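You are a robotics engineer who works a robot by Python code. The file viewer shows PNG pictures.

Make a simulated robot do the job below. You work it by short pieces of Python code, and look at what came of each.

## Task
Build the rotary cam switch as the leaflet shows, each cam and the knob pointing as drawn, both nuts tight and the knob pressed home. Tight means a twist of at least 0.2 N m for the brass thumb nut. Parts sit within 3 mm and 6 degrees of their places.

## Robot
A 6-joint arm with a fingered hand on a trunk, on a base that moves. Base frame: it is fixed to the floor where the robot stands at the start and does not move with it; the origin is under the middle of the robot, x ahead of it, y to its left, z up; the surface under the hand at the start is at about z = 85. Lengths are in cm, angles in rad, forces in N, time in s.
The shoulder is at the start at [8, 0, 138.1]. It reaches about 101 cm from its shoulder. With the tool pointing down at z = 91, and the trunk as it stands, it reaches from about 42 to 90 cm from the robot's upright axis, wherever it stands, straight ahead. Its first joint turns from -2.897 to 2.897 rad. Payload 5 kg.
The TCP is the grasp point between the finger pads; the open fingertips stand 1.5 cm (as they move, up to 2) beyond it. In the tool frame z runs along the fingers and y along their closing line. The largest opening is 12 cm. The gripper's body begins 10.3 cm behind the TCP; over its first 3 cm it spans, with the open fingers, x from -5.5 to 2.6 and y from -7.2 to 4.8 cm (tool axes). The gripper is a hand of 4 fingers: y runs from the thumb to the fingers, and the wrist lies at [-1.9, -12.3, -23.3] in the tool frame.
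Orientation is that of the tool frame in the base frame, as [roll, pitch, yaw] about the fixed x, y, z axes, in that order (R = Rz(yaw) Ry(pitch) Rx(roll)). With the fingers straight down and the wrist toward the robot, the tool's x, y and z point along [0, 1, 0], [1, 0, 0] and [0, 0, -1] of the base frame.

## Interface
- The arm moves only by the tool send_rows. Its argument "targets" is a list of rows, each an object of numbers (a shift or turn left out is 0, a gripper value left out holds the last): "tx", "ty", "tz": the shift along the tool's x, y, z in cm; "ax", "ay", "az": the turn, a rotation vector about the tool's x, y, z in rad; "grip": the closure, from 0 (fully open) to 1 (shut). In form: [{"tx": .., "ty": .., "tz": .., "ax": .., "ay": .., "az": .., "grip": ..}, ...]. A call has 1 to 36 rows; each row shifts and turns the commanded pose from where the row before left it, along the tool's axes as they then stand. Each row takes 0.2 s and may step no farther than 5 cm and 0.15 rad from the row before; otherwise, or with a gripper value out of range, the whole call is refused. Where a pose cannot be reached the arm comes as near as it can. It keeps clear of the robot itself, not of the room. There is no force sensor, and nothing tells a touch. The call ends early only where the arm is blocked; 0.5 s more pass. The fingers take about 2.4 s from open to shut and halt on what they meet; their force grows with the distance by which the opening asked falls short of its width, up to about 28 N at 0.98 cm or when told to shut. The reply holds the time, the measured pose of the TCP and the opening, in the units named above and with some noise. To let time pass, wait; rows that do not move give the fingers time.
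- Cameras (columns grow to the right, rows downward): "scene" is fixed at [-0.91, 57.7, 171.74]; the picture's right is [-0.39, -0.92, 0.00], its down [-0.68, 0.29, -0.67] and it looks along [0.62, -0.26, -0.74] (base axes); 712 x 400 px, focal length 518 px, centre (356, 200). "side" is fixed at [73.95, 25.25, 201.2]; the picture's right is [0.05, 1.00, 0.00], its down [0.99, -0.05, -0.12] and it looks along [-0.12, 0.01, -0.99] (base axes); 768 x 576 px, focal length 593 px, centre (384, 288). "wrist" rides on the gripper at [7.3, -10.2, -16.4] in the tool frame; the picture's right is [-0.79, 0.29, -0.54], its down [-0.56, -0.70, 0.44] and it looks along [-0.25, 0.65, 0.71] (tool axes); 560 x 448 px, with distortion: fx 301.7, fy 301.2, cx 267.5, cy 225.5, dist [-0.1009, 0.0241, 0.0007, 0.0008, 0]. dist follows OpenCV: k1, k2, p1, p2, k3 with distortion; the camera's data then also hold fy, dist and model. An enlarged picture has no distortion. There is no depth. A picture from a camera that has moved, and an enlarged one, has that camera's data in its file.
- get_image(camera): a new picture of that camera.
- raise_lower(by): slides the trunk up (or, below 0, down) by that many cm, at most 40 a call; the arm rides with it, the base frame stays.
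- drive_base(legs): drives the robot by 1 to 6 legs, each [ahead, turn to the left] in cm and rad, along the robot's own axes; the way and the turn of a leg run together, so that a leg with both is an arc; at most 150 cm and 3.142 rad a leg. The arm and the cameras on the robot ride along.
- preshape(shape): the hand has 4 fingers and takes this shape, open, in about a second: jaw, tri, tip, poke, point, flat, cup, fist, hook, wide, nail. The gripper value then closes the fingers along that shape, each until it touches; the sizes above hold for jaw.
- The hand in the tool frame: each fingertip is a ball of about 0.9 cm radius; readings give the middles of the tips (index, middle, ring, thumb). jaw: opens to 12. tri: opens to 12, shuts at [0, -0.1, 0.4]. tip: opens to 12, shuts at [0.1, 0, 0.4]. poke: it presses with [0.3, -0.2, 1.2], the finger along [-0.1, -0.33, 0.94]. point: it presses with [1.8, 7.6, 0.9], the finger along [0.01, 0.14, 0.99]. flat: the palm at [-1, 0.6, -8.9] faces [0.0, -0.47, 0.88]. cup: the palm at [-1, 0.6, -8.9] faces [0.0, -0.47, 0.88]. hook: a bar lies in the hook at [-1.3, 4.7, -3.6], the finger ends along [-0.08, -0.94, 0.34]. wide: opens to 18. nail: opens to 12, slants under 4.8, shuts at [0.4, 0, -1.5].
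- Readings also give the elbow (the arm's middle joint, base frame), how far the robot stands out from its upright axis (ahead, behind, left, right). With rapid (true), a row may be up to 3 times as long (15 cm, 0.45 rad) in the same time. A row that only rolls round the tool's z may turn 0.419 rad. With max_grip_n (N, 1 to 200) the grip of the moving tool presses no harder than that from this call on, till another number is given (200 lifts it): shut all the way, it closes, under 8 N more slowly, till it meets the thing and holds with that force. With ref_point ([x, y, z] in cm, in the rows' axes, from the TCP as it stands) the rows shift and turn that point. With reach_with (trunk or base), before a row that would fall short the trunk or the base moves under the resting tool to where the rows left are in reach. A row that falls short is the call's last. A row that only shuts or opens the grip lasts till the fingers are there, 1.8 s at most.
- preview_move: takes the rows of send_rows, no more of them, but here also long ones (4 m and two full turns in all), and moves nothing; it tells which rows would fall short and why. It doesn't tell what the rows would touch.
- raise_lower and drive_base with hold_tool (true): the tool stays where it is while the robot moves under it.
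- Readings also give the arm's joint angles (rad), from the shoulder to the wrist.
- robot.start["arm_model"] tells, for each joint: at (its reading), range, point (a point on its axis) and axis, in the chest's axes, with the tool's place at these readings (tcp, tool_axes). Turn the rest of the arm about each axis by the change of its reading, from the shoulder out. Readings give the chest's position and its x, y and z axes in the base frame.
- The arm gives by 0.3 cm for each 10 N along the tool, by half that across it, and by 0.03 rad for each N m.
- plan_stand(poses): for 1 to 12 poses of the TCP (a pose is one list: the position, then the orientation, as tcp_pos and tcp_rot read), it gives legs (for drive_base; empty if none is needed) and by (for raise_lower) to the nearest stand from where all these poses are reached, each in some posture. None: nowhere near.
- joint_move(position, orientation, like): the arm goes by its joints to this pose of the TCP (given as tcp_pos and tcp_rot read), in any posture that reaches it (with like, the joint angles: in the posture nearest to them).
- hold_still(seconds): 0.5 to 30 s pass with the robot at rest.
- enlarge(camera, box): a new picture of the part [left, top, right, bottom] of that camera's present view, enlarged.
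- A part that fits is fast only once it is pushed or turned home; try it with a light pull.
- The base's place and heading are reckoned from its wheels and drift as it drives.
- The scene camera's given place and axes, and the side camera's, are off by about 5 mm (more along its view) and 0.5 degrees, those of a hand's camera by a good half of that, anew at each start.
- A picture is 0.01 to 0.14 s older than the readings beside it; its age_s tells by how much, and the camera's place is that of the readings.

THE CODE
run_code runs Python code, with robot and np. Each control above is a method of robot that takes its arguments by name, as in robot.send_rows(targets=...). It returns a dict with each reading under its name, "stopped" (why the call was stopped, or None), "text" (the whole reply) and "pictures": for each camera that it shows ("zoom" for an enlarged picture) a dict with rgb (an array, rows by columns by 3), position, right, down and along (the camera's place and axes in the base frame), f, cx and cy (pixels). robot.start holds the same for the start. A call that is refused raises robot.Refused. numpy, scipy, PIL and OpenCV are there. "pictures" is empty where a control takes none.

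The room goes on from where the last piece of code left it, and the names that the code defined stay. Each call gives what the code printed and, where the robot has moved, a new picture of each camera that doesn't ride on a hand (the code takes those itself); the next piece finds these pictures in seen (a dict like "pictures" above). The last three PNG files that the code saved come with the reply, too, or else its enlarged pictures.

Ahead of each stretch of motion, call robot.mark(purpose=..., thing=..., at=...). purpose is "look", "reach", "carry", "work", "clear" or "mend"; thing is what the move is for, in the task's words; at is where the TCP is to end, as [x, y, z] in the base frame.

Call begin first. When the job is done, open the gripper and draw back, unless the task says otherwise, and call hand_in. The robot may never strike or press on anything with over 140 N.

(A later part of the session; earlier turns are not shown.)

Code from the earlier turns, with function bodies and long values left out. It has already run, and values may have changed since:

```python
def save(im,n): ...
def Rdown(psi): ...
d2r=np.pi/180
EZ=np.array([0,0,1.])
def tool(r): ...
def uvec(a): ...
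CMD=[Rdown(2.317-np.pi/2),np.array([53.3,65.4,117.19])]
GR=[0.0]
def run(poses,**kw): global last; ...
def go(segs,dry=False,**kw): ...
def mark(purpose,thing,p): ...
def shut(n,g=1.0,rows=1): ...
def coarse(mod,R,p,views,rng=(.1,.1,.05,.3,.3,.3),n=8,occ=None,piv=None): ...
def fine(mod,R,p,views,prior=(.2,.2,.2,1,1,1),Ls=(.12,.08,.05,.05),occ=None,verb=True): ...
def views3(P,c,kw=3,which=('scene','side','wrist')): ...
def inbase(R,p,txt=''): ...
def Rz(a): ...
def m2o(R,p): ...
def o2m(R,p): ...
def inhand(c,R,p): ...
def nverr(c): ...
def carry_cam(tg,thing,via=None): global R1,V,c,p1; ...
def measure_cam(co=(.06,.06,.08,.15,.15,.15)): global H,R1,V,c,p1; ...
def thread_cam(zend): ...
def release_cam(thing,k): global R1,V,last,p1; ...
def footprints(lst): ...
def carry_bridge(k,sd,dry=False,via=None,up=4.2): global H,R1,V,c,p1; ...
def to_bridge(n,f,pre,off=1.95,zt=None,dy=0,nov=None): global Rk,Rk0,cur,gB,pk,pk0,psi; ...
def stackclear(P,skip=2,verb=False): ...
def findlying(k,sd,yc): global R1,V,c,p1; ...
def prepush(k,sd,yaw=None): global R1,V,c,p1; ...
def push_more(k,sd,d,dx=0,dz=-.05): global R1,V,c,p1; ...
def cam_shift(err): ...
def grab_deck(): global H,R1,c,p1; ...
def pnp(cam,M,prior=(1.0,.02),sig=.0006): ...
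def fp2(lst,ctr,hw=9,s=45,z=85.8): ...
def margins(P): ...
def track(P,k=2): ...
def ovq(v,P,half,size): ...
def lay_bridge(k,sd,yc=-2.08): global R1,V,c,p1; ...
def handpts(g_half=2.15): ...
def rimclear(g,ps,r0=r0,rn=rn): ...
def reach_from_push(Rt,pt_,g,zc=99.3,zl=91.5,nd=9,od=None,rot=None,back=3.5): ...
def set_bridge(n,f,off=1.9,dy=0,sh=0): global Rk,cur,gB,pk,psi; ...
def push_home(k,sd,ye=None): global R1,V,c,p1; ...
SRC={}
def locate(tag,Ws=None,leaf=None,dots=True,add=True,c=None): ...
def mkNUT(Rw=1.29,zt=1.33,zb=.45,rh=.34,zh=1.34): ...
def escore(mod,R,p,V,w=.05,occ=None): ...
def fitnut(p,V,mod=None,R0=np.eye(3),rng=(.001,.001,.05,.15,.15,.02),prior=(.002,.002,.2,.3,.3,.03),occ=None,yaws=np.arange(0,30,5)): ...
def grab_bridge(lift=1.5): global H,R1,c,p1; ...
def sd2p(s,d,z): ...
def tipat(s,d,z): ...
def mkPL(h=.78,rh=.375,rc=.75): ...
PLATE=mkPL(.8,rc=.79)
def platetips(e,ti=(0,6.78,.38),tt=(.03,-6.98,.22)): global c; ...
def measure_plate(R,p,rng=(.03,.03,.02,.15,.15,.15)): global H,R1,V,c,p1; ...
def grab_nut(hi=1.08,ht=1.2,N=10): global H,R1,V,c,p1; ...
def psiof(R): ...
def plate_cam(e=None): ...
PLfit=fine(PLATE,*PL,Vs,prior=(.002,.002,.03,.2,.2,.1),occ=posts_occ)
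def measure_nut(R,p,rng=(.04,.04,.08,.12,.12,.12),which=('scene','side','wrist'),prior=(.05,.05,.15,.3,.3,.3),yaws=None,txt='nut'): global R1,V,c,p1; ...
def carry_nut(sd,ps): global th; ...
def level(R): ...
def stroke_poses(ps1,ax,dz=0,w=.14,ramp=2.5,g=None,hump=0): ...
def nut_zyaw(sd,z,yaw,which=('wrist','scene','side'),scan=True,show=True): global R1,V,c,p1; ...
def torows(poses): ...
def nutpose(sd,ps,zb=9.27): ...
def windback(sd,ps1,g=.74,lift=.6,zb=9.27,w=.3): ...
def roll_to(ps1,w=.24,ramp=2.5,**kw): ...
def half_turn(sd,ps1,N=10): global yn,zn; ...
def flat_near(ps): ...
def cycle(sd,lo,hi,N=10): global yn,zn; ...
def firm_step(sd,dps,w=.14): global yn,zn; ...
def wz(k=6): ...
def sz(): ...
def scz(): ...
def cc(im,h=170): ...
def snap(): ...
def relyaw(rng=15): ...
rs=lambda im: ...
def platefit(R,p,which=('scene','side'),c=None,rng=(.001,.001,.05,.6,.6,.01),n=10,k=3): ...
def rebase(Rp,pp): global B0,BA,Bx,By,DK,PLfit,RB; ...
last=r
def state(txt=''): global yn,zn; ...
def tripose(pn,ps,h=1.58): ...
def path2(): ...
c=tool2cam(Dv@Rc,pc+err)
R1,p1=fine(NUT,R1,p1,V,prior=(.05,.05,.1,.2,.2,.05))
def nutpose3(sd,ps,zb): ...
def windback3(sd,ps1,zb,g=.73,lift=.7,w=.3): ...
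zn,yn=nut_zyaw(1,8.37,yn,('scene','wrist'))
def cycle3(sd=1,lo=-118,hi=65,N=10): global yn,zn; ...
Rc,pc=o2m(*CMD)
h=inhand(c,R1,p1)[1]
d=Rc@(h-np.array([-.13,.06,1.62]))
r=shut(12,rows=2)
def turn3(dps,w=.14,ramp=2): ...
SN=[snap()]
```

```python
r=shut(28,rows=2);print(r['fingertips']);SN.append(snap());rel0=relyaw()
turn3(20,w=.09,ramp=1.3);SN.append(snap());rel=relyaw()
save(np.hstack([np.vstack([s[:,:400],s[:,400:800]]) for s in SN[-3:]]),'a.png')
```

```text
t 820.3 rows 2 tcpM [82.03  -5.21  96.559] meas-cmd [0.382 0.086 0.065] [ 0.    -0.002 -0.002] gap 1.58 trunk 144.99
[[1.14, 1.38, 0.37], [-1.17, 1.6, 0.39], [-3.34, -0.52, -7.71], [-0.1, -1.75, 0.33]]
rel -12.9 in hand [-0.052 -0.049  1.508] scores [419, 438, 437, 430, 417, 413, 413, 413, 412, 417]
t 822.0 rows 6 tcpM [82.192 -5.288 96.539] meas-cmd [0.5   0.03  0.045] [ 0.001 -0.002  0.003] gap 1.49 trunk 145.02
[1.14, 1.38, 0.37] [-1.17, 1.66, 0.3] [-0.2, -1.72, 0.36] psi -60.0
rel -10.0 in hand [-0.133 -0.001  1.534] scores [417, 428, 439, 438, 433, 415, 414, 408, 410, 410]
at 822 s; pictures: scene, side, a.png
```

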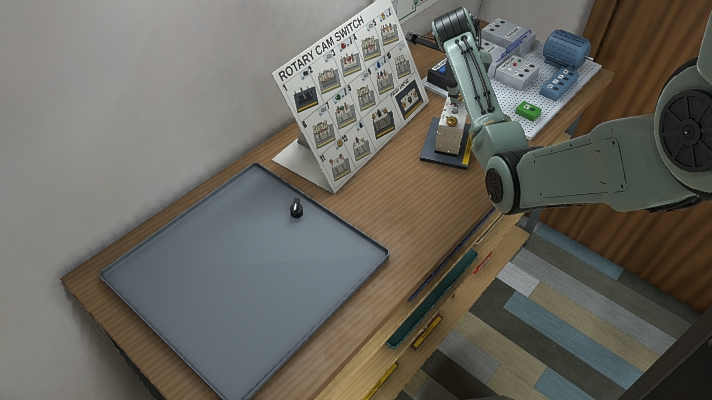

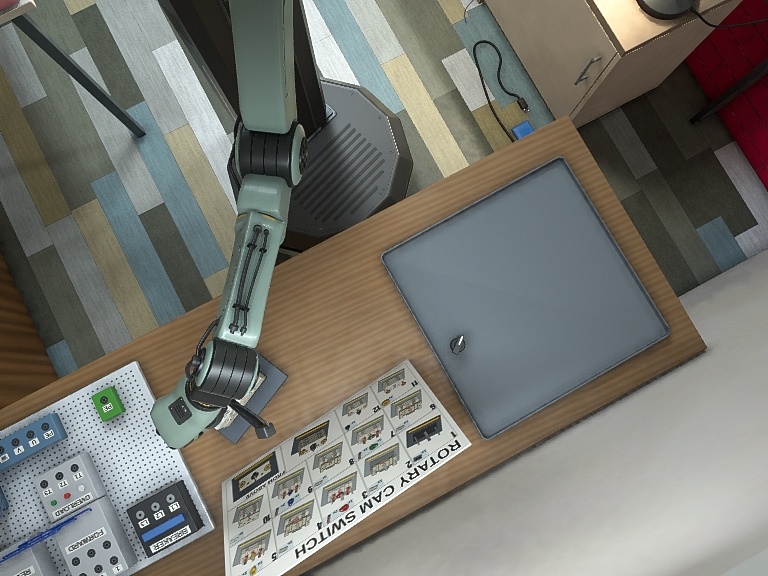

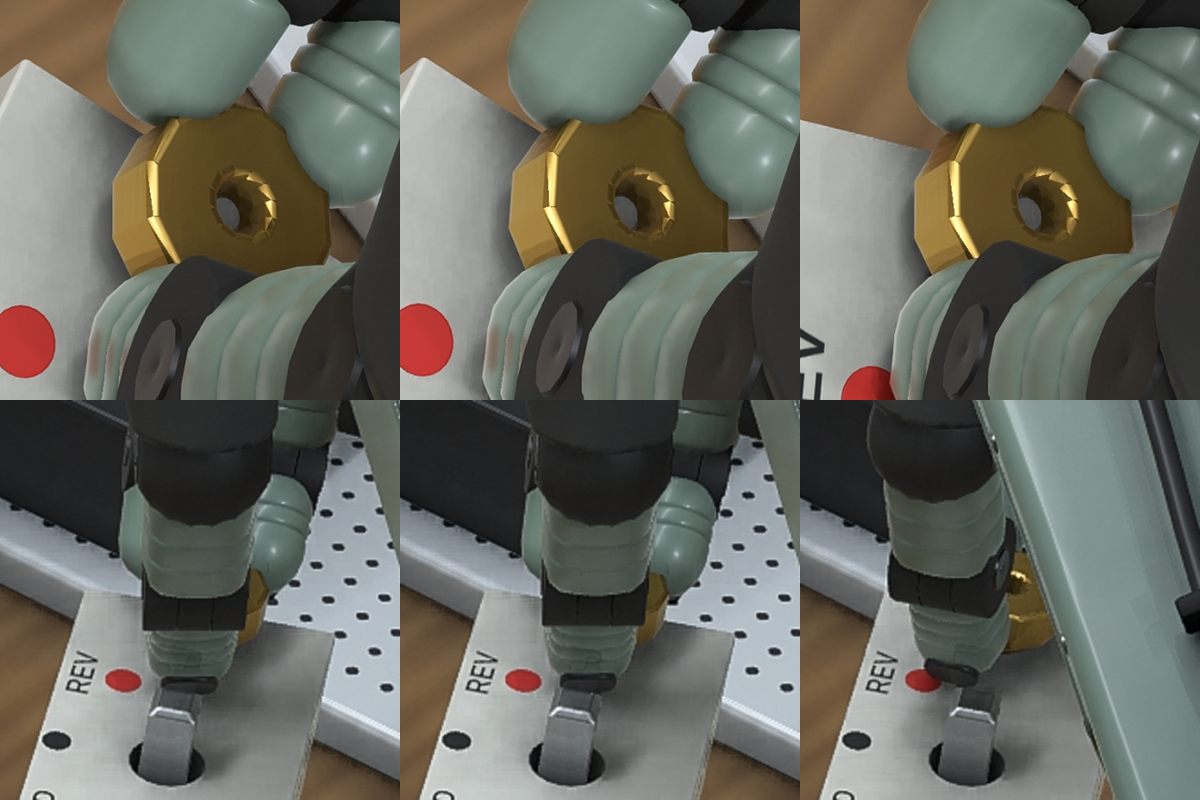

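```python
turn3(22,w=.09,ramp=1.3);SN.append(snap());rel=relyaw()
save(np.hstack([np.vstack([s[:,:400],s[:,400:800]]) for s in SN[-3:]]),'a.png')
```

```text
t 823.7 rows 6 tcpM [82.474 -5.424 96.679] meas-cmd [ 0.746 -0.069  0.185] [-0.002 -0.003  0.008] gap 1.45 trunk 144.99
[1.14, 1.09, 0.42] [-1.2, 1.76, 0.44] [0.43, -1.46, 0.24] psi -82.0
rel -0.8 in hand [-0.368 -0.064  1.527] scores [162, 169, 169, 171, 177, 174, 167, 166, 162, 161]
at 824 s; pictures: scene, side, a.png
```

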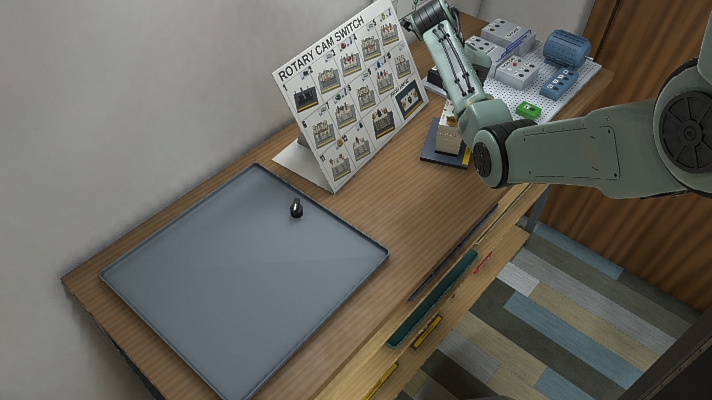

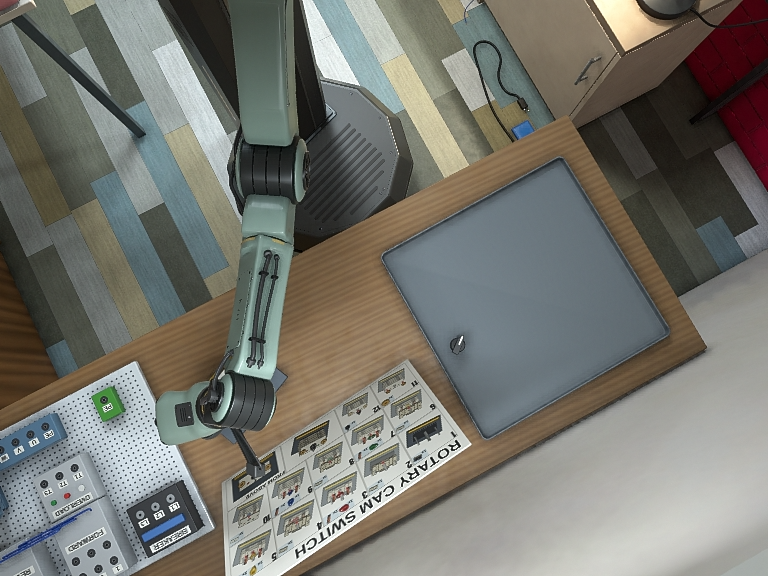

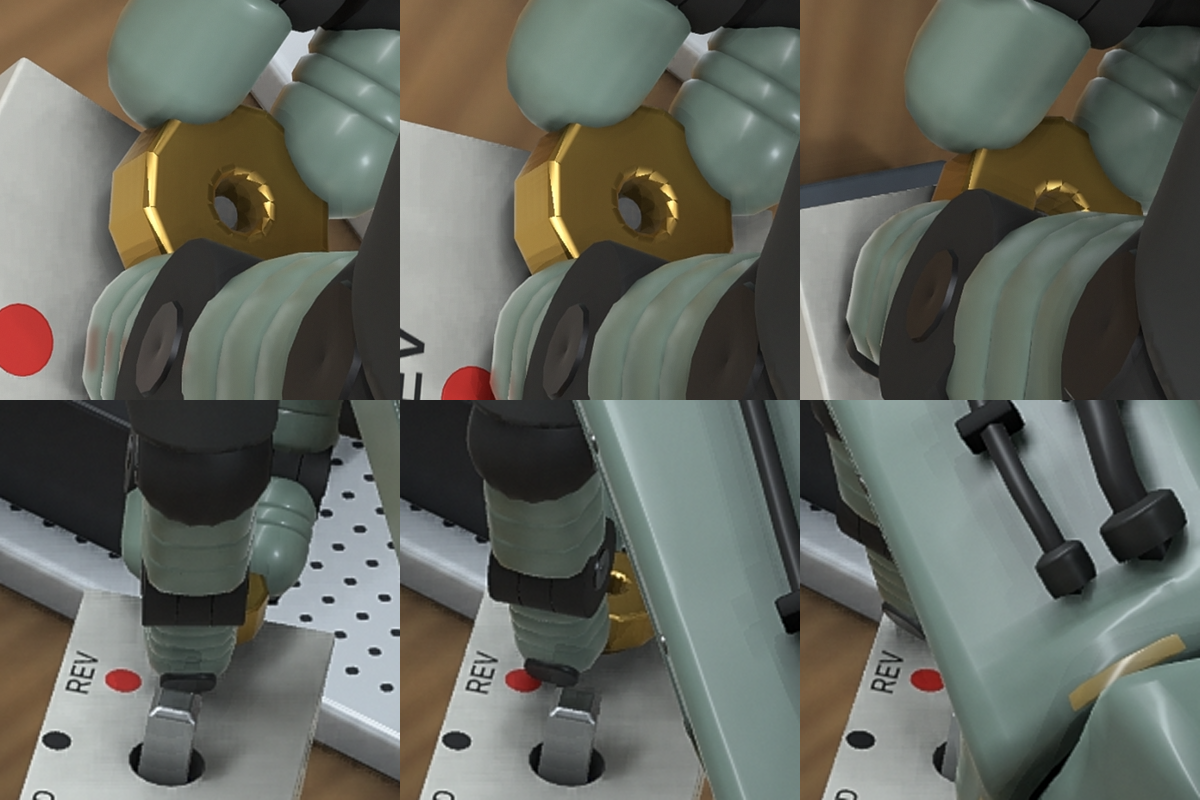

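```python
NC=np.array([.02,.08,1.6])
r=windback3(1,65,9.2,g=.72,lift=.8);print(r['fingertips'])
zn,yn=nut_zyaw(1,8.01,yn,('scene','wrist'))
Vs=views3(PLfit[1],None,4,('side','scene'))
Rp,pp=fine(PLATE,*PLfit,Vs,prior=(.001,.001,.05,.3,.3,.005));inbase(Rp,pp,'plate');inbase(*PLfit,'was')
```

```text
t 825.2 rows 1 tcpM [82.023 -5.42  96.548] meas-cmd [ 0.296 -0.059  0.055] [0.004 0.002 0.006] gap 3.28 trunk 144.93
t 828.4 rows 14 tcpM [81.795 -5.524 96.408] meas-cmd [ 0.22  -0.061 -0.032] [0.002 0.002 0.003] gap 3.27 trunk 144.92
[[1.12, 2.63, 0.44], [-1.03, 2.56, 0.45], [-3.28, -0.82, -6.6], [0.04, -2.69, 0.38]]
nut z 8.098 yaw 42.1 psi 65.7 rel 6.4 in hand [-0.026 -0.165  1.518] verr [0.279 0.177 0.246]
fit n [229, 273] med 0.57 sd [0.002 0.002 0.001 0.003 0.004 0.007]
plate in base frame: pos [ 0.074 -0.134  7.211] rpy deg [-0.03  0.17 -0.65]
was in base frame: pos [ 0.052 -0.043  7.23 ] rpy deg [ 0.07 -0.06  0.11]
at 828 s; pictures: scene, side, a.png
```

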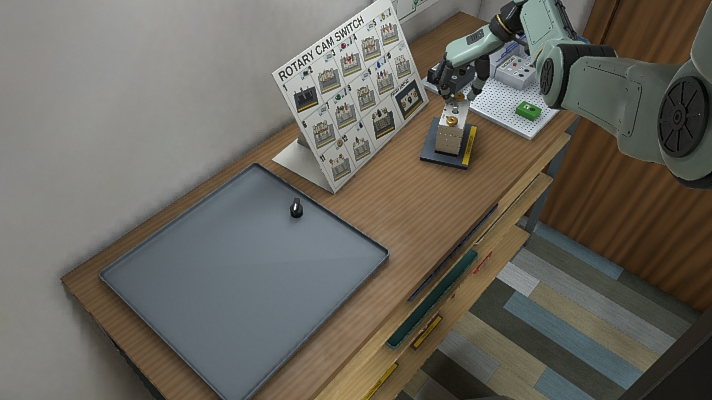

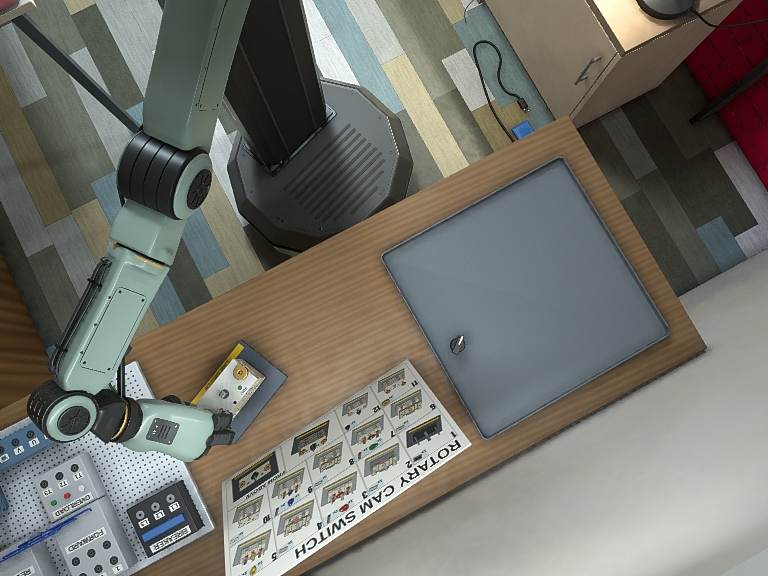

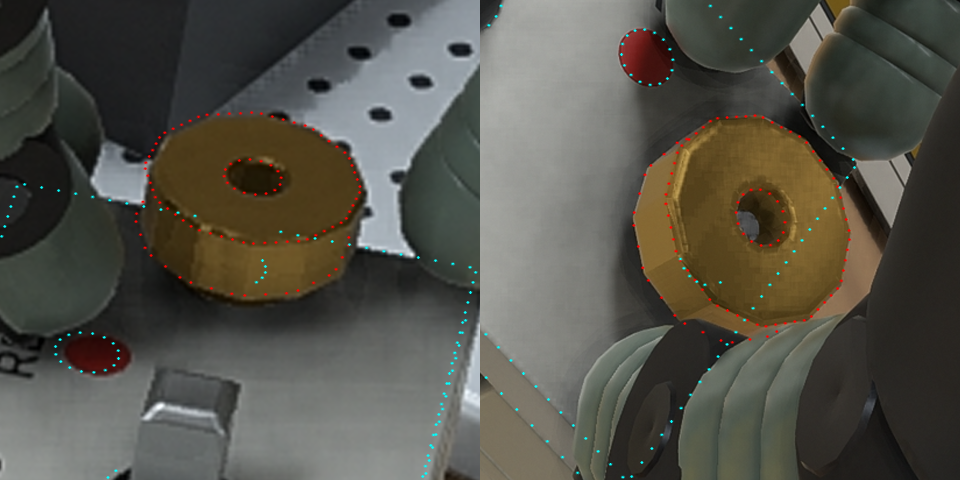

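```python
rebase(Rp,pp)
zn,yn=nut_zyaw(1,8.01,yn,('scene','wrist'),show=False);y_free=yn
h=inhand(c,R1,p1)[1];Rc,pc=o2m(*CMD);d=Rc@(h-np.array([.03,.1,1.58]));print(h,d)
mark('work','brass thumb nut',pc+d)
run([(*m2o(Rc,pc+d),GR[0])]);r=shut(28,rows=3);print(r['fingertips'])
SN=[];state('grip')
r=roll_to(psiof(o2m(*CMD)[0])-18,w=.08,ramp=1.2);print(r['fingertips']);state('18')
save(np.hstack([np.vstack([s[:,:400],s[:,400:800]]) for s in SN[-3:]]),'a.png')
```

```text
B0 [78.266 -2.467 87.07 ] BA -0.7188142551418774 -41.18502307346951
nut z 8.022 yaw 40.8 psi 65.0 rel 5.8 in hand [-0.054 -0.136  1.543] verr [0.216 0.042 0.196]
[-0.054 -0.136  1.543] [-0.023 -0.249  0.037]
t 829.0 rows 1 tcpM [81.809 -5.844 96.527] meas-cmd [ 0.256 -0.133  0.051] [ 0.001 -0.001  0.002] gap 3.27 trunk 144.93
t 830.9 rows 3 tcpM [81.77  -5.885 96.577] meas-cmd [ 0.216 -0.173  0.101] [0.003 0.003 0.006] gap 1.3 trunk 144.92
[[1.11, 1.59, 0.51], [-1.25, 1.71, 0.44], [-3.34, -0.7, -7.58], [-0.08, -1.47, 0.3]]
nut z 8.007 yaw 40.5 psi 65.1 rel 5.4 in hand [0.013 0.189 1.638] verr [ 0.182 -0.033  0.237]
grip hand-cmd yaw 0.14
t 832.6 rows 6 tcpM [81.725 -5.575 96.568] meas-cmd [0.176 0.137 0.091] [0.003 0.001 0.009] gap 1.24 trunk 144.93
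[[1.2, 1.38, 0.47], [-1.09, 1.75, 0.52], [-3.29, -0.59, -7.7], [-0.39, -1.79, 0.22]]
nut z 8.009 yaw 38.4 psi 47.4 rel -9.1 in hand [-0.115  0.13   1.65 ] verr [0.078 0.122 0.252]
18 hand-cmd yaw 0.44
at 833 s; pictures: scene, side, a.png
```

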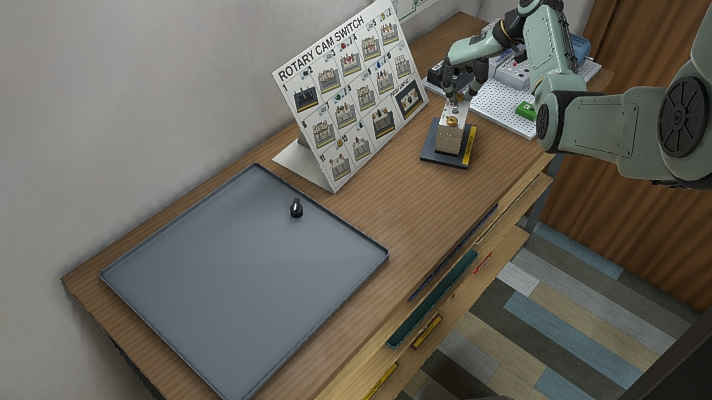

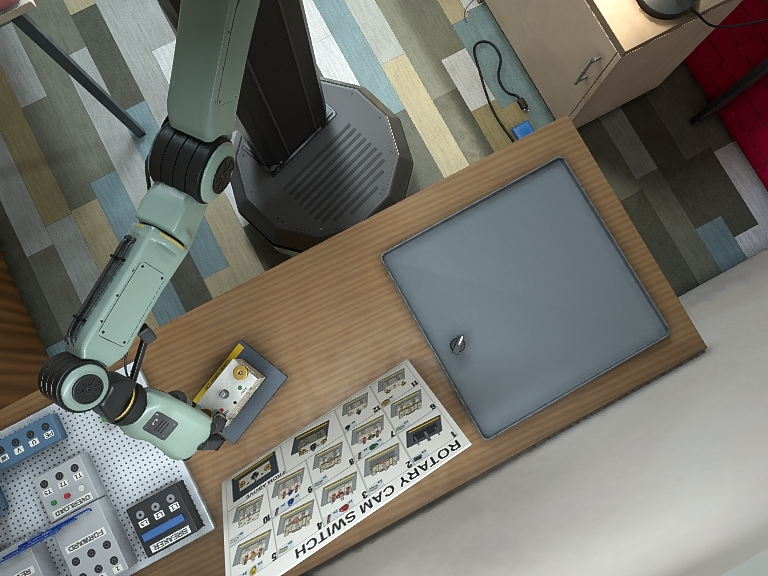

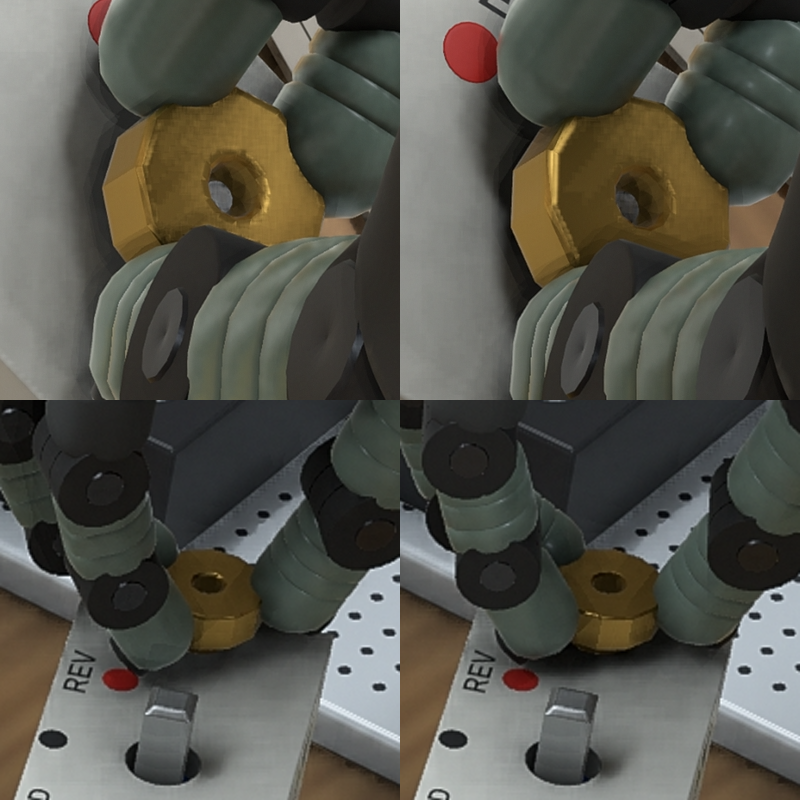

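```python
r=roll_to(psiof(o2m(*CMD)[0])-14,w=.08,ramp=1.2);print(r['fingertips']);state('32')
save(np.hstack([np.vstack([s[:,:400],s[:,400:800]]) for s in SN[-3:]]),'a.png')
```

```text
t 834.1 rows 5 tcpM [81.928 -5.091 96.659] meas-cmd [0.386 0.617 0.181] [0.002 0.002 0.01 ] gap 0.9 trunk 144.99
[[1.02, 1.13, 0.44], [-1.21, 1.36, 0.37], [-3.29, -0.59, -7.7], [1.3, -0.11, -0.09]]
nut z 7.993 yaw 35.7 psi 34.5 rel 1.2 in hand [-0.514 -0.455  1.756] verr [0.336 0.804 0.349]
32 hand-cmd yaw 1.48
at 834 s; pictures: scene, side, a.png
```

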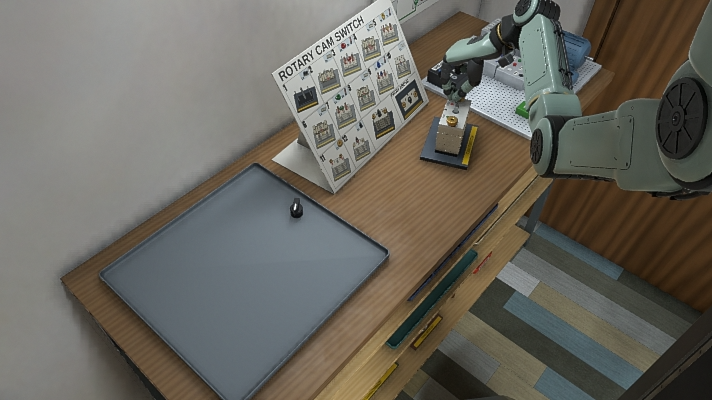

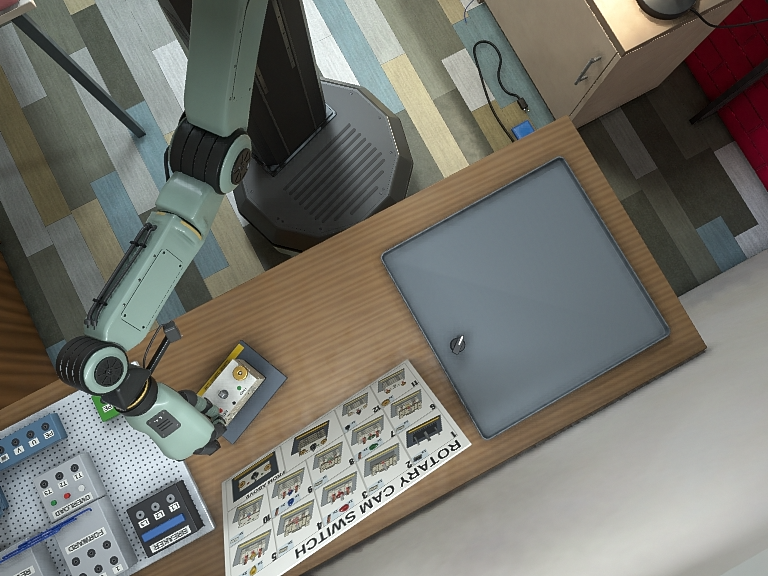

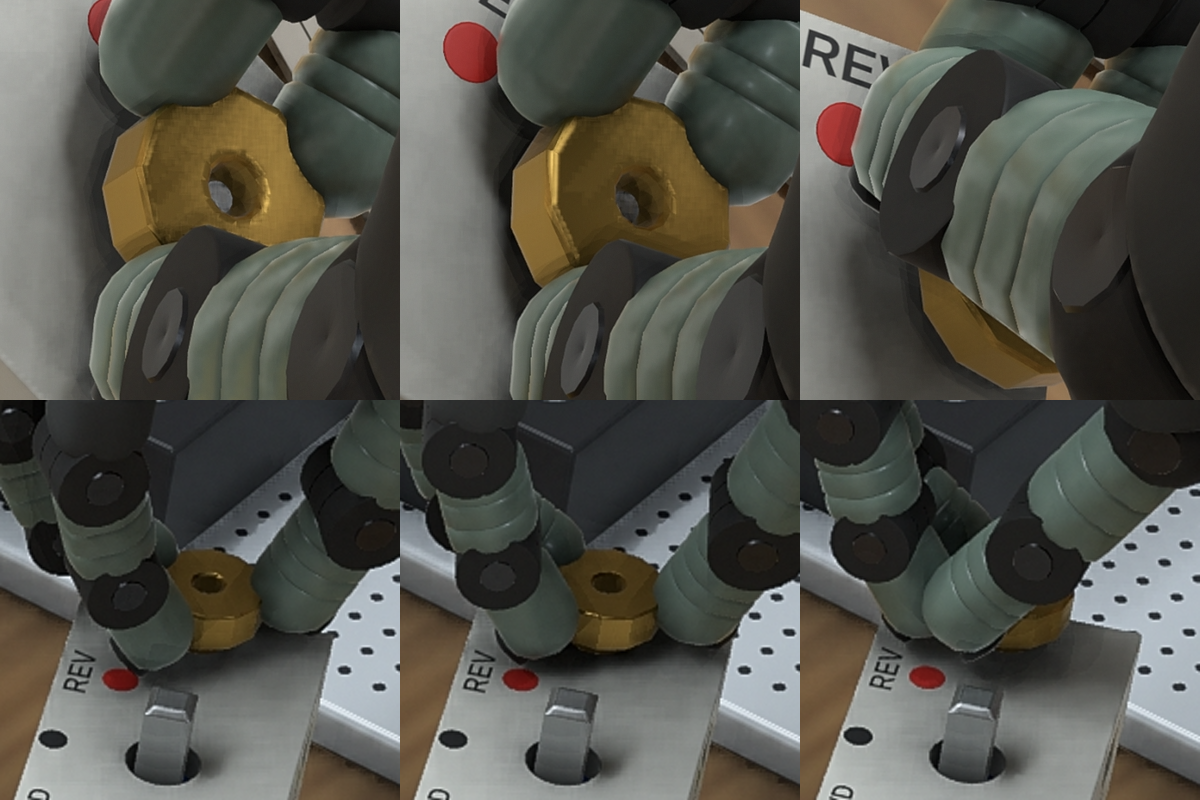

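```python
Rc,pc=o2m(*CMD);u=uvec(78*d2r);mark('mend','brass thumb nut',pc+EZ*1.9)
Rn=Rdown(50*d2r);ps0=psiof(Rc)
P=[(*m2o(Rc,pc+u*.6+EZ*.1),1.0),(*m2o(Rc,pc+u*1.15+EZ*.6),1.0),(*m2o(Rc,pc+u*1.3+EZ*1.5),1.0),(*m2o(Rc,pc+u*1.1+EZ*2.1),.92)]
for f,g in[(.3,.82),(.7,.73),(1,.72),(1,.72)]:P.append((*m2o(Rz((50-ps0)*d2r*f)@Rc,pc+u*1.1*(1-f)+EZ*2.1),g))
r=run(P,max_grip_n=30);print(r['fingertips'])
Vs=views3(PLfit[1],None,4,('side','scene'))
Rp,pp=coarse(PLATE,*PLfit,Vs,rng=(.001,.001,.02,.2,.2,.005),n=5);Rp,pp=fine(PLATE,Rp,pp,Vs,prior=(.001,.001,.05,.3,.3,.005));inbase(Rp,pp,'plate');inbase(*PLfit,'was');rebase(Rp,pp)
zn,yn=nut_zyaw(1,8.01,yn,('scene','wrist'));print('turned since free',(yn-y_free)/d2r)
```

```text
t 836.2 rows 8 tcpM [81.746 -5.74  98.802] meas-cmd [ 0.195 -0.027  0.225] [ 0.001 -0.003  0.003] gap 3.29 trunk 144.97
[[1.15, 2.46, 0.52], [-1.09, 2.59, 0.54], [-3.19, -0.87, -6.39], [-0.07, -2.69, 0.34]]
fit n [253, 290] med 0.6 sd [0.001 0.001 0.001 0.003 0.003 0.004]
plate in base frame: pos [ 0.161 -0.125  7.213] rpy deg [-0.02  0.16 -0.82]
was in base frame: pos [ 0.052 -0.043  7.211] rpy deg [-0.03  0.17  0.11]
B0 [78.295 -2.601 87.07 ] BA -0.7350587927904783 -42.11576652087571
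nut z 8.011 yaw 34.9 psi 50.0 rel 14.9 in hand [-0.062 -0.013  3.729] verr [ 0.184 -0.01   0.233]
turned since free -5.923566858692538
at 836 s; pictures: scene, side, a.png
```

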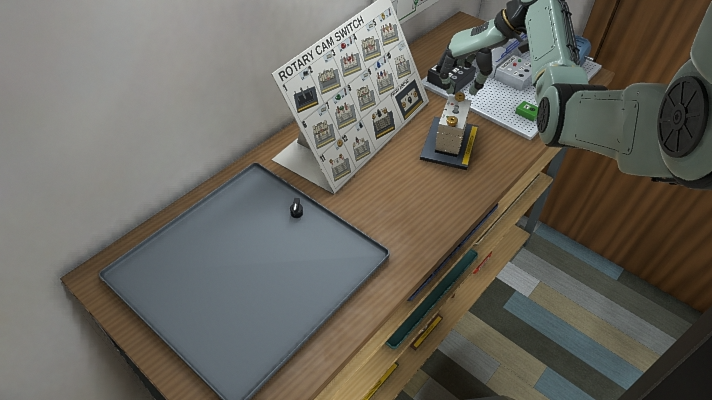

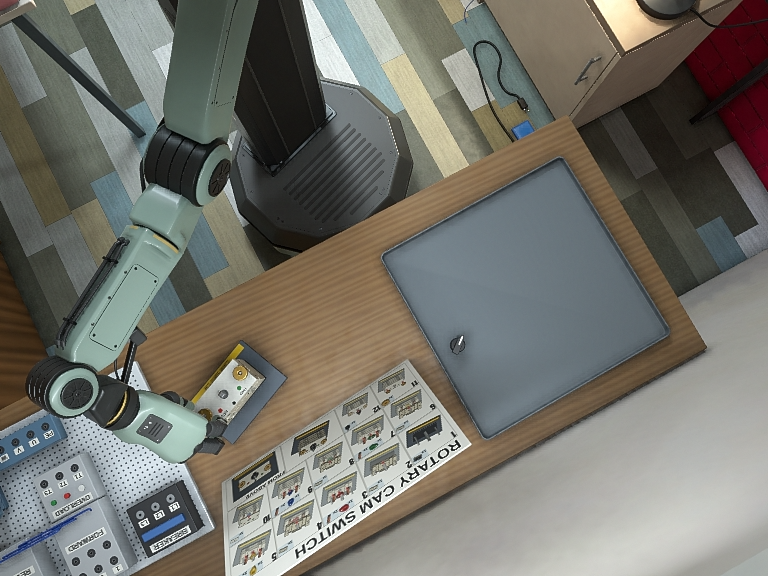

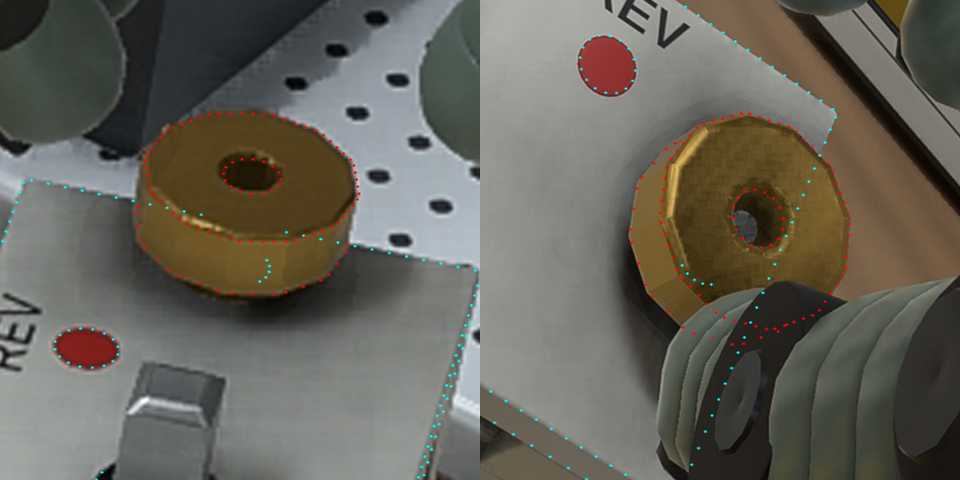

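```python
y_free=yn;Rc,pc=o2m(*CMD);Rn=Rz(-2*d2r)@Rc;pn=p1-Rn@np.array([.05,.1,1.56])-nverr(c)
mark('work','brass thumb nut',pn)
go([dict(R=Rn,p=pn,v=1.0,ramp=2)]);r=shut(28,rows=3);print(r['fingertips'])
SN=[];state('grip')
r=roll_to(48-20,w=.08,ramp=1.2);print(r['fingertips']);state('20')
save(np.hstack([np.vstack([s[:,:400],s[:,400:800]]) for s in SN[-3:]]),'a.png')
```

```text
t 837.5 rows 5 tcpM [81.949 -5.802 96.357] meas-cmd [ 0.379  0.045 -0.051] [0.    0.004 0.004] gap 3.35 trunk 144.96
t 839.5 rows 3 tcpM [82.047 -6.362 96.496] meas-cmd [ 0.469 -0.515  0.089] [-0.     0.002  0.002] gap 1.2 trunk 144.98
[[1.19, 1.45, 0.37], [-1.18, 0.82, 0.19], [-3.31, -0.77, -7.51], [-0.54, -1.06, 0.11]]
nut z 8.007 yaw 37.7 psi 47.8 rel -10.1 in hand [0.437 0.231 1.503] verr [ 0.37  -0.376  0.17 ]
grip hand-cmd yaw -0.18
!! t: 841.1
tcp_pos: [81.04, -7.11, 97.74]
tcp_rot: [3.137, 0.006, 2.046]
finger_gap: 0.71
shape: tri
fingertips: [[1.1, 1.38, 0.4], [-1.3, 1.07, 0.4], [-3.33, -0.57, -7.8], [-0.64, -0.51, -0.13]]
joint angles: [1.216, 0.66, 0.0, 1.19, 0.511, -1.447, -0.909]
elbow: [41.03, 1.15, 115.11]
joints allow a turn about the tool's z of: [2.618, -0.698]
trunk travel left (down, up): [-72.9, 11.1]
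robot x, y, heading: [9.74, 8.44, 0.746]
stands out: [47.5, 29.6, 33.8, 65.8]
chest position: [10.0, 8.11, 145.03]
chest axes: [[0.7347, 0.6784, 0.001], [-0.6784, 0.7347, -0.0002], [-0.0008, -0.0006, 1.0]]
Traceback (most recent call last):
  File "code254", line 5, in <module>
    r=roll_to(48-20,w=.08,ramp=1.2);print(r['fingertips']);state('20')
  File "code210", line 5, in roll_to
    return run(P,**kw)
  File "code19", line 46, in run
    print('!!',r['text']);raise RuntimeError('stopped')
                          ^^^^^^^^^^^^^^^^^^^^^^^^^^^^^
RuntimeError: stopped
at 841 s; pictures: scene, side, 1890_zoom.png, 1891_zoom.png, 1892_zoom.png
```

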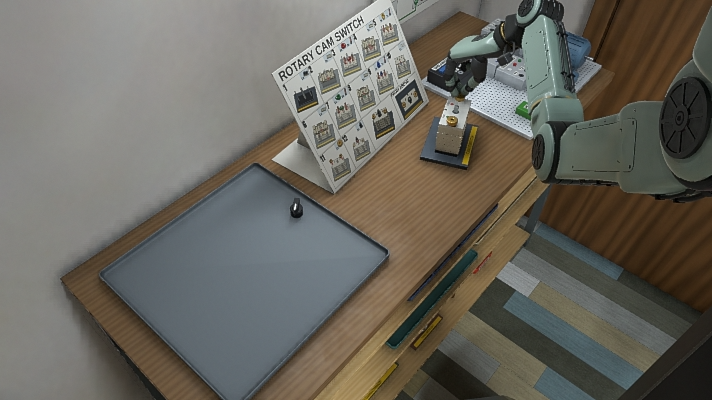

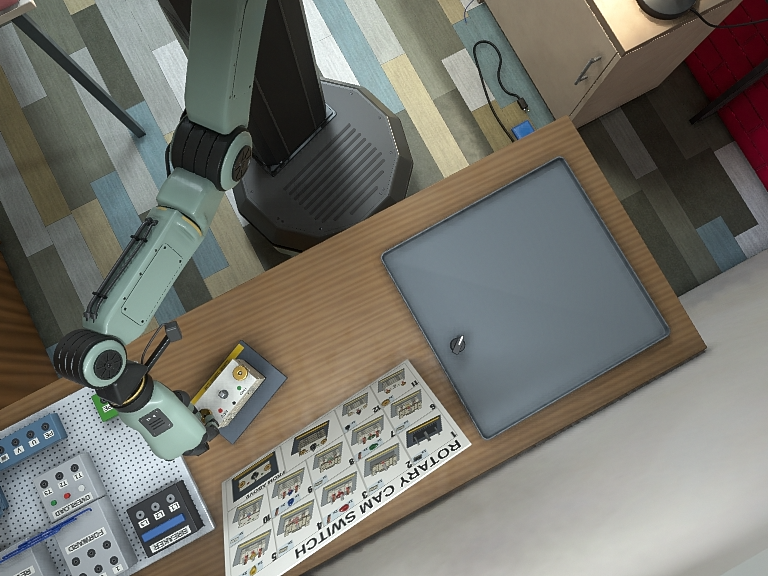

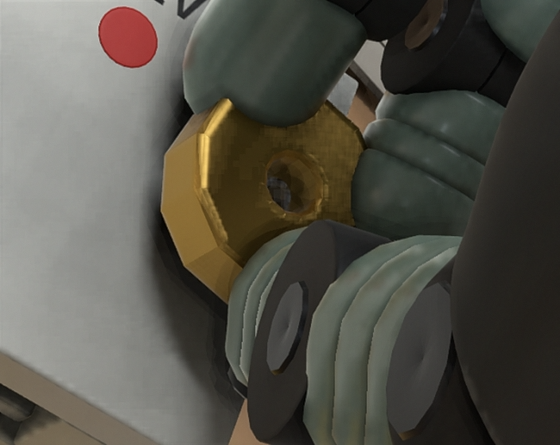

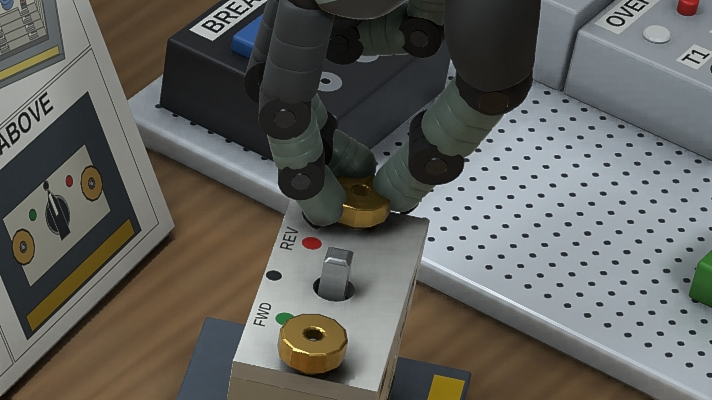

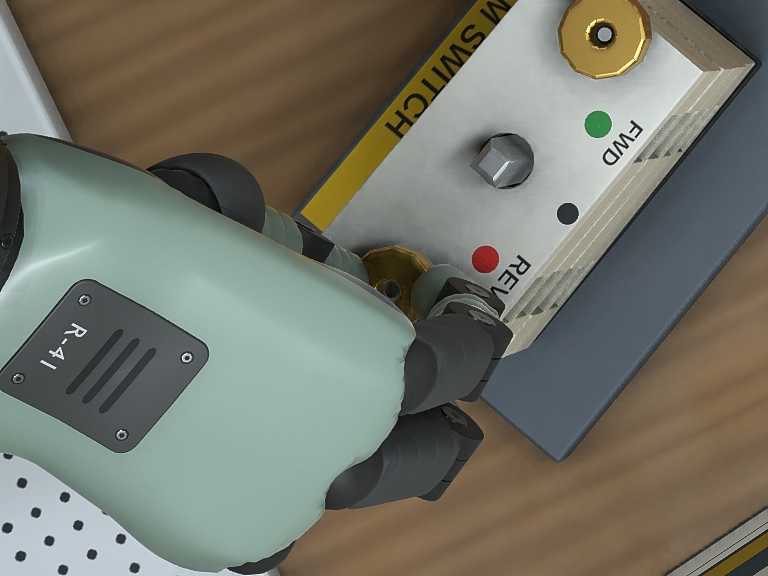

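```python
Rc,pc=o2m(*CMD);Rm,pm=o2m(*tool(last));e=pm-pc-np.array([.25,-.05,.05]);print(e)
mark('mend','brass thumb nut',pc+EZ*2.1)
P=[(*m2o(Rc,pc+e*.8+EZ*.1),1.0),(*m2o(Rc,pc+e*[1,1,0]+EZ*1.7),1.0),(*m2o(Rc,pc+e*[.8,.8,0]+EZ*2.1),.9)]
for f,g in[(.3,.8),(.7,.73),(1,.72),(1,.72)]:P.append((*m2o(Rz(26*d2r*f)@Rc,pc+e*[.8,.8,0]*(1-f)+EZ*2.1),g))
print([round(np.linalg.norm([x['ax'],x['ay'],x['az']]),3) for x in torows(P)])
P=P[:3]
for f,g in[(.2,.8),(.5,.73),(.8,.72),(1,.72)]:P.append((*m2o(Rz(26*d2r*f)@Rc,pc+e*[.8,.8,0]*(1-f)+EZ*2.1),g))
r=run(P,max_grip_n=30);print(r['fingertips'])
Vs=views3(PLfit[1],None,4,('side','scene'))
Rp,pp=coarse(PLATE,*PLfit,Vs,rng=(.001,.001,.02,.2,.2,.005),n=5);Rp,pp=fine(PLATE,Rp,pp,Vs,prior=(.001,.001,.05,.3,.3,.005));inbase(Rp,pp,'plate');inbase(*PLfit,'was');rebase(Rp,pp)
zn,yn=nut_zyaw(1,8.01,y_free,('scene','wrist'));print('turned since free',(yn-y_free)/d2r)
```

```text
[ 0.094 -0.283  0.84 ]
[np.float64(0.0), np.float64(0.0), np.float64(0.0), np.float64(0.136), np.float64(0.182), np.float64(0.136), np.float64(0.0)]
t 842.8 rows 7 tcpM [81.899 -5.918 98.691] meas-cmd [ 0.328 -0.07   0.183] [-0.002  0.002  0.005] gap 3.28 trunk 144.86
[[1.08, 2.65, 0.45], [-1.0, 2.57, 0.41], [-3.27, -0.82, -6.49], [-0.03, -2.62, 0.41]]
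fit n [255, 289] med 0.59 sd [0.001 0.001 0.001 0.003 0.003 0.005]
plate in base frame: pos [ 0.056 -0.043  7.216] rpy deg [-0.01  0.14  0.2 ]
was in base frame: pos [ 0.052 -0.043  7.213] rpy deg [-0.02  0.16  0.11]
B0 [78.299 -2.604 87.07 ] BA -0.7334839679745119 -42.02553570544837
nut z 8.007 yaw 36.4 psi 54.1 rel 12.3 in hand [0.118 0.097 3.682] verr [ 0.253 -0.065  0.25 ]
turned since free 1.557928504390712
at 843 s; pictures: scene, side, a.png
```

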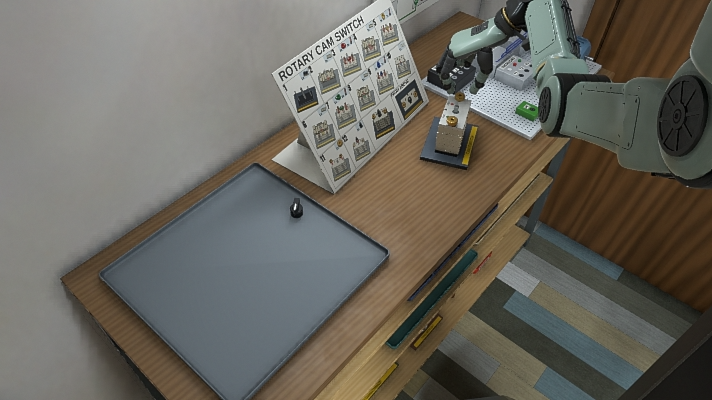

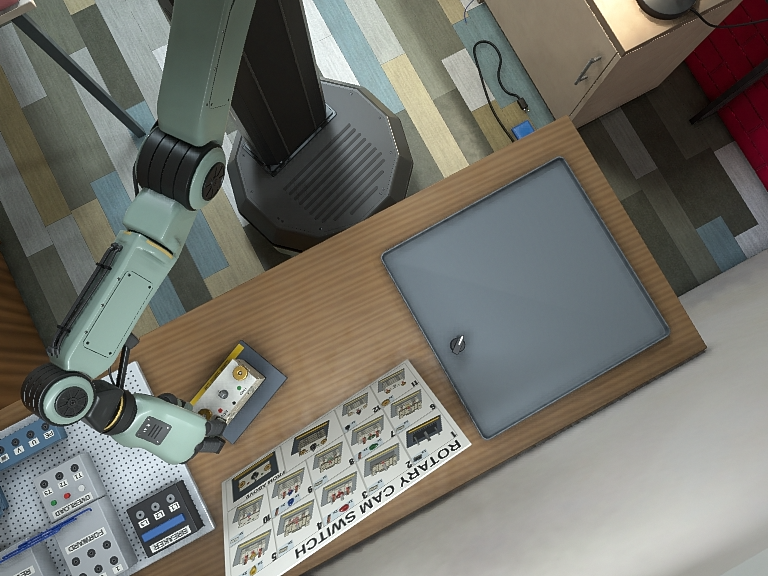

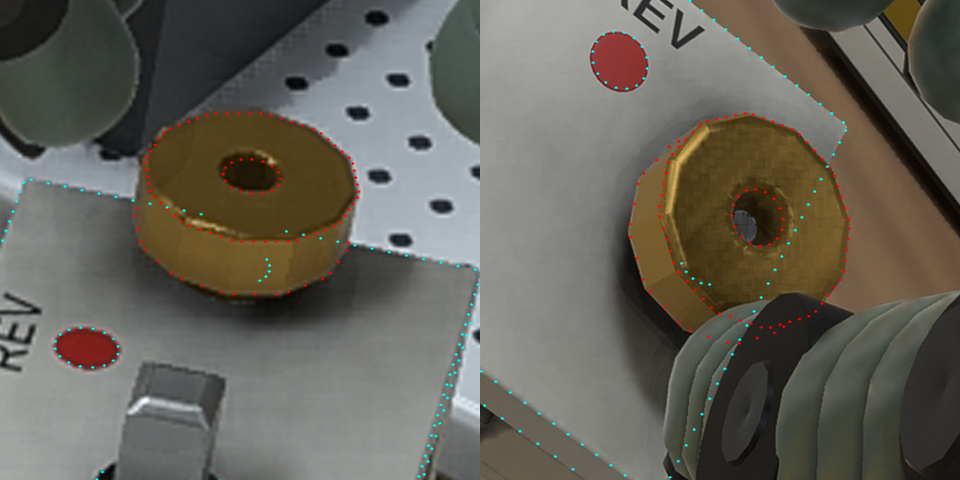

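```python
print(last['t'],GR[0],psiof(o2m(*CMD)[0]))
y_free=yn;Rc,pc=o2m(*CMD);Rn=Rz(-2*d2r)@Rc;pn=p1-Rn@np.array([-.05,.1,1.58])-nverr(c)+EZ*.1
mark('work','brass thumb nut',pn)
go([dict(R=Rn,p=pn,v=1.0,ramp=2)])
zn,yn=nut_zyaw(1,8.01,y_free,('scene','wrist'));print((yn-y_free)/d2r,last['fingertips'])
```

```text
842.8 0.72 54.00000000000001
t 844.2 rows 5 tcpM [81.781 -5.955 96.507] meas-cmd [ 0.341 -0.225  0.   ] [-0.004 -0.001  0.001] gap 3.28 trunk 144.97
nut z 8.018 yaw 37.8 psi 51.9 rel -14.1 in hand [-0.046  0.095  1.656] verr [ 0.25  -0.055  0.236]
1.3246884975362496 [[1.08, 2.65, 0.45], [-1.0, 2.57, 0.41], [-3.27, -0.82, -6.49], [-0.01, -2.71, 0.39]]
at 844 s; pictures: scene, side, a.png
```

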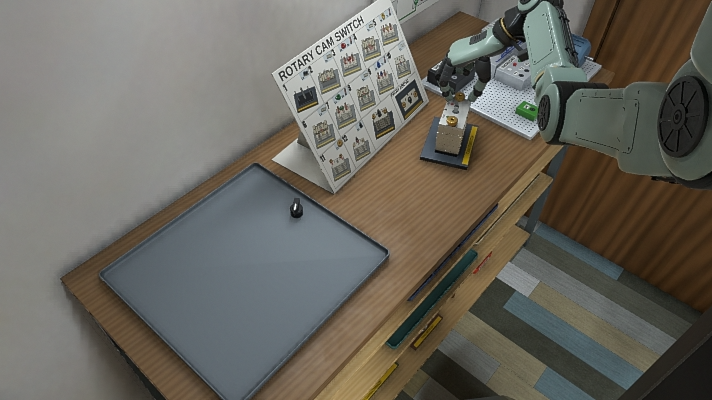

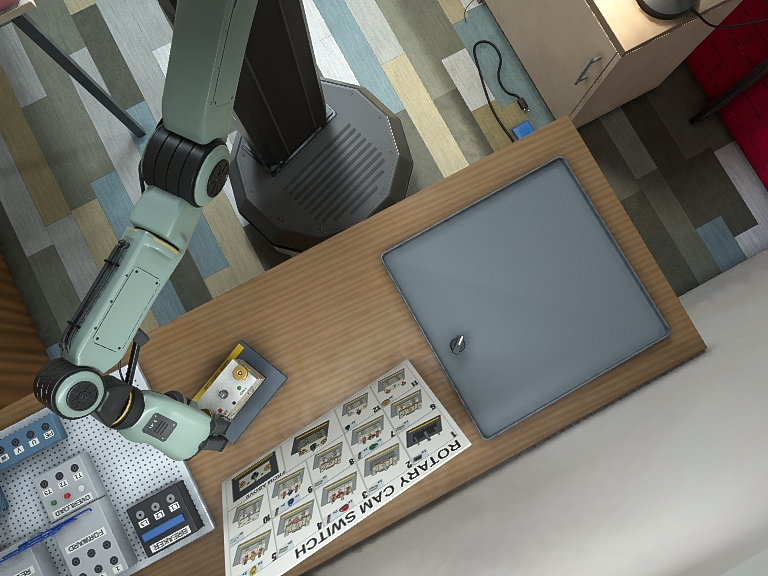

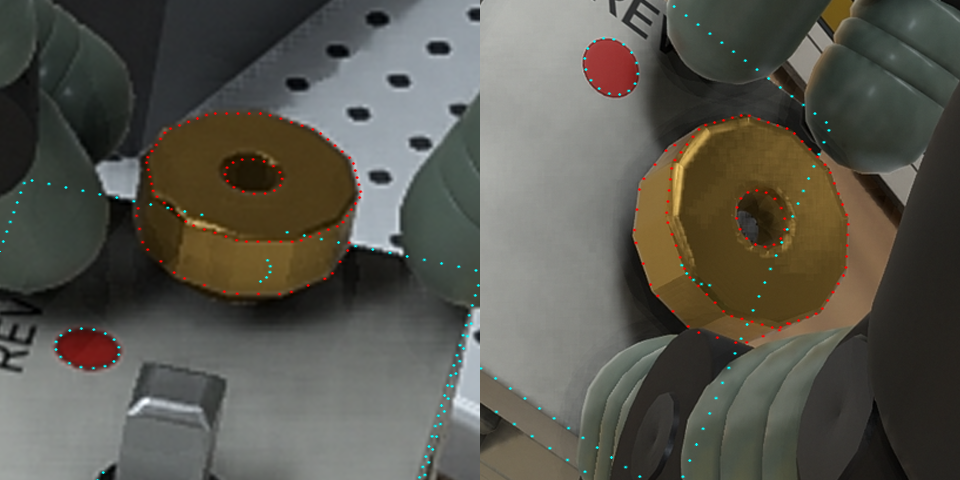

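```python
y_free=yn;Rc,pc=o2m(*CMD);e0=tool(last)[1]-CMD[1]
r=run([(*m2o(Rc,pc-EZ*.1),1.0)]*3,max_grip_n=28);print(r['fingertips'])
SN=[];state('grip');hx=inhand(c,R1,p1)[1][0]
if -.35<hx<.15:
    r=roll_to(psiof(o2m(*CMD)[0])-16,w=.08,ramp=1.2);print(r['fingertips']);state('16')
save(np.hstack([np.vstack([s[:,:400],s[:,400:800]]) for s in SN[-3:]]),'a.png')
```

```text
t 845.3 rows 3 tcpM [81.82  -5.904 96.487] meas-cmd [ 0.381 -0.175  0.08 ] [-0.004 -0.001  0.001] gap 1.91 trunk 144.98
[[1.32, 1.77, 0.49], [-1.11, 1.95, 0.35], [-3.27, -0.82, -6.49], [0.04, -2.05, 0.52]]
nut z 7.995 yaw 38.2 psi 51.9 rel -13.7 in hand [-0.041  0.009  1.664] verr [0.307 0.002 0.321]
grip hand-cmd yaw -0.1
t 846.7 rows 5 tcpM [81.527 -5.748 96.457] meas-cmd [ 0.091 -0.015  0.05 ] [-0.001 -0.003  0.006] gap 1.68 trunk 144.97
[[1.08, 1.4, 0.4], [-1.11, 1.95, 0.35], [-3.25, -0.5, -7.74], [-0.14, -1.7, 0.32]]
nut z 7.986 yaw 35.7 psi 36.3 rel -0.7 in hand [-0.233  0.103  1.558] verr [0.123 0.083 0.207]
16 hand-cmd yaw 0.32
at 847 s; pictures: scene, side, a.png
```

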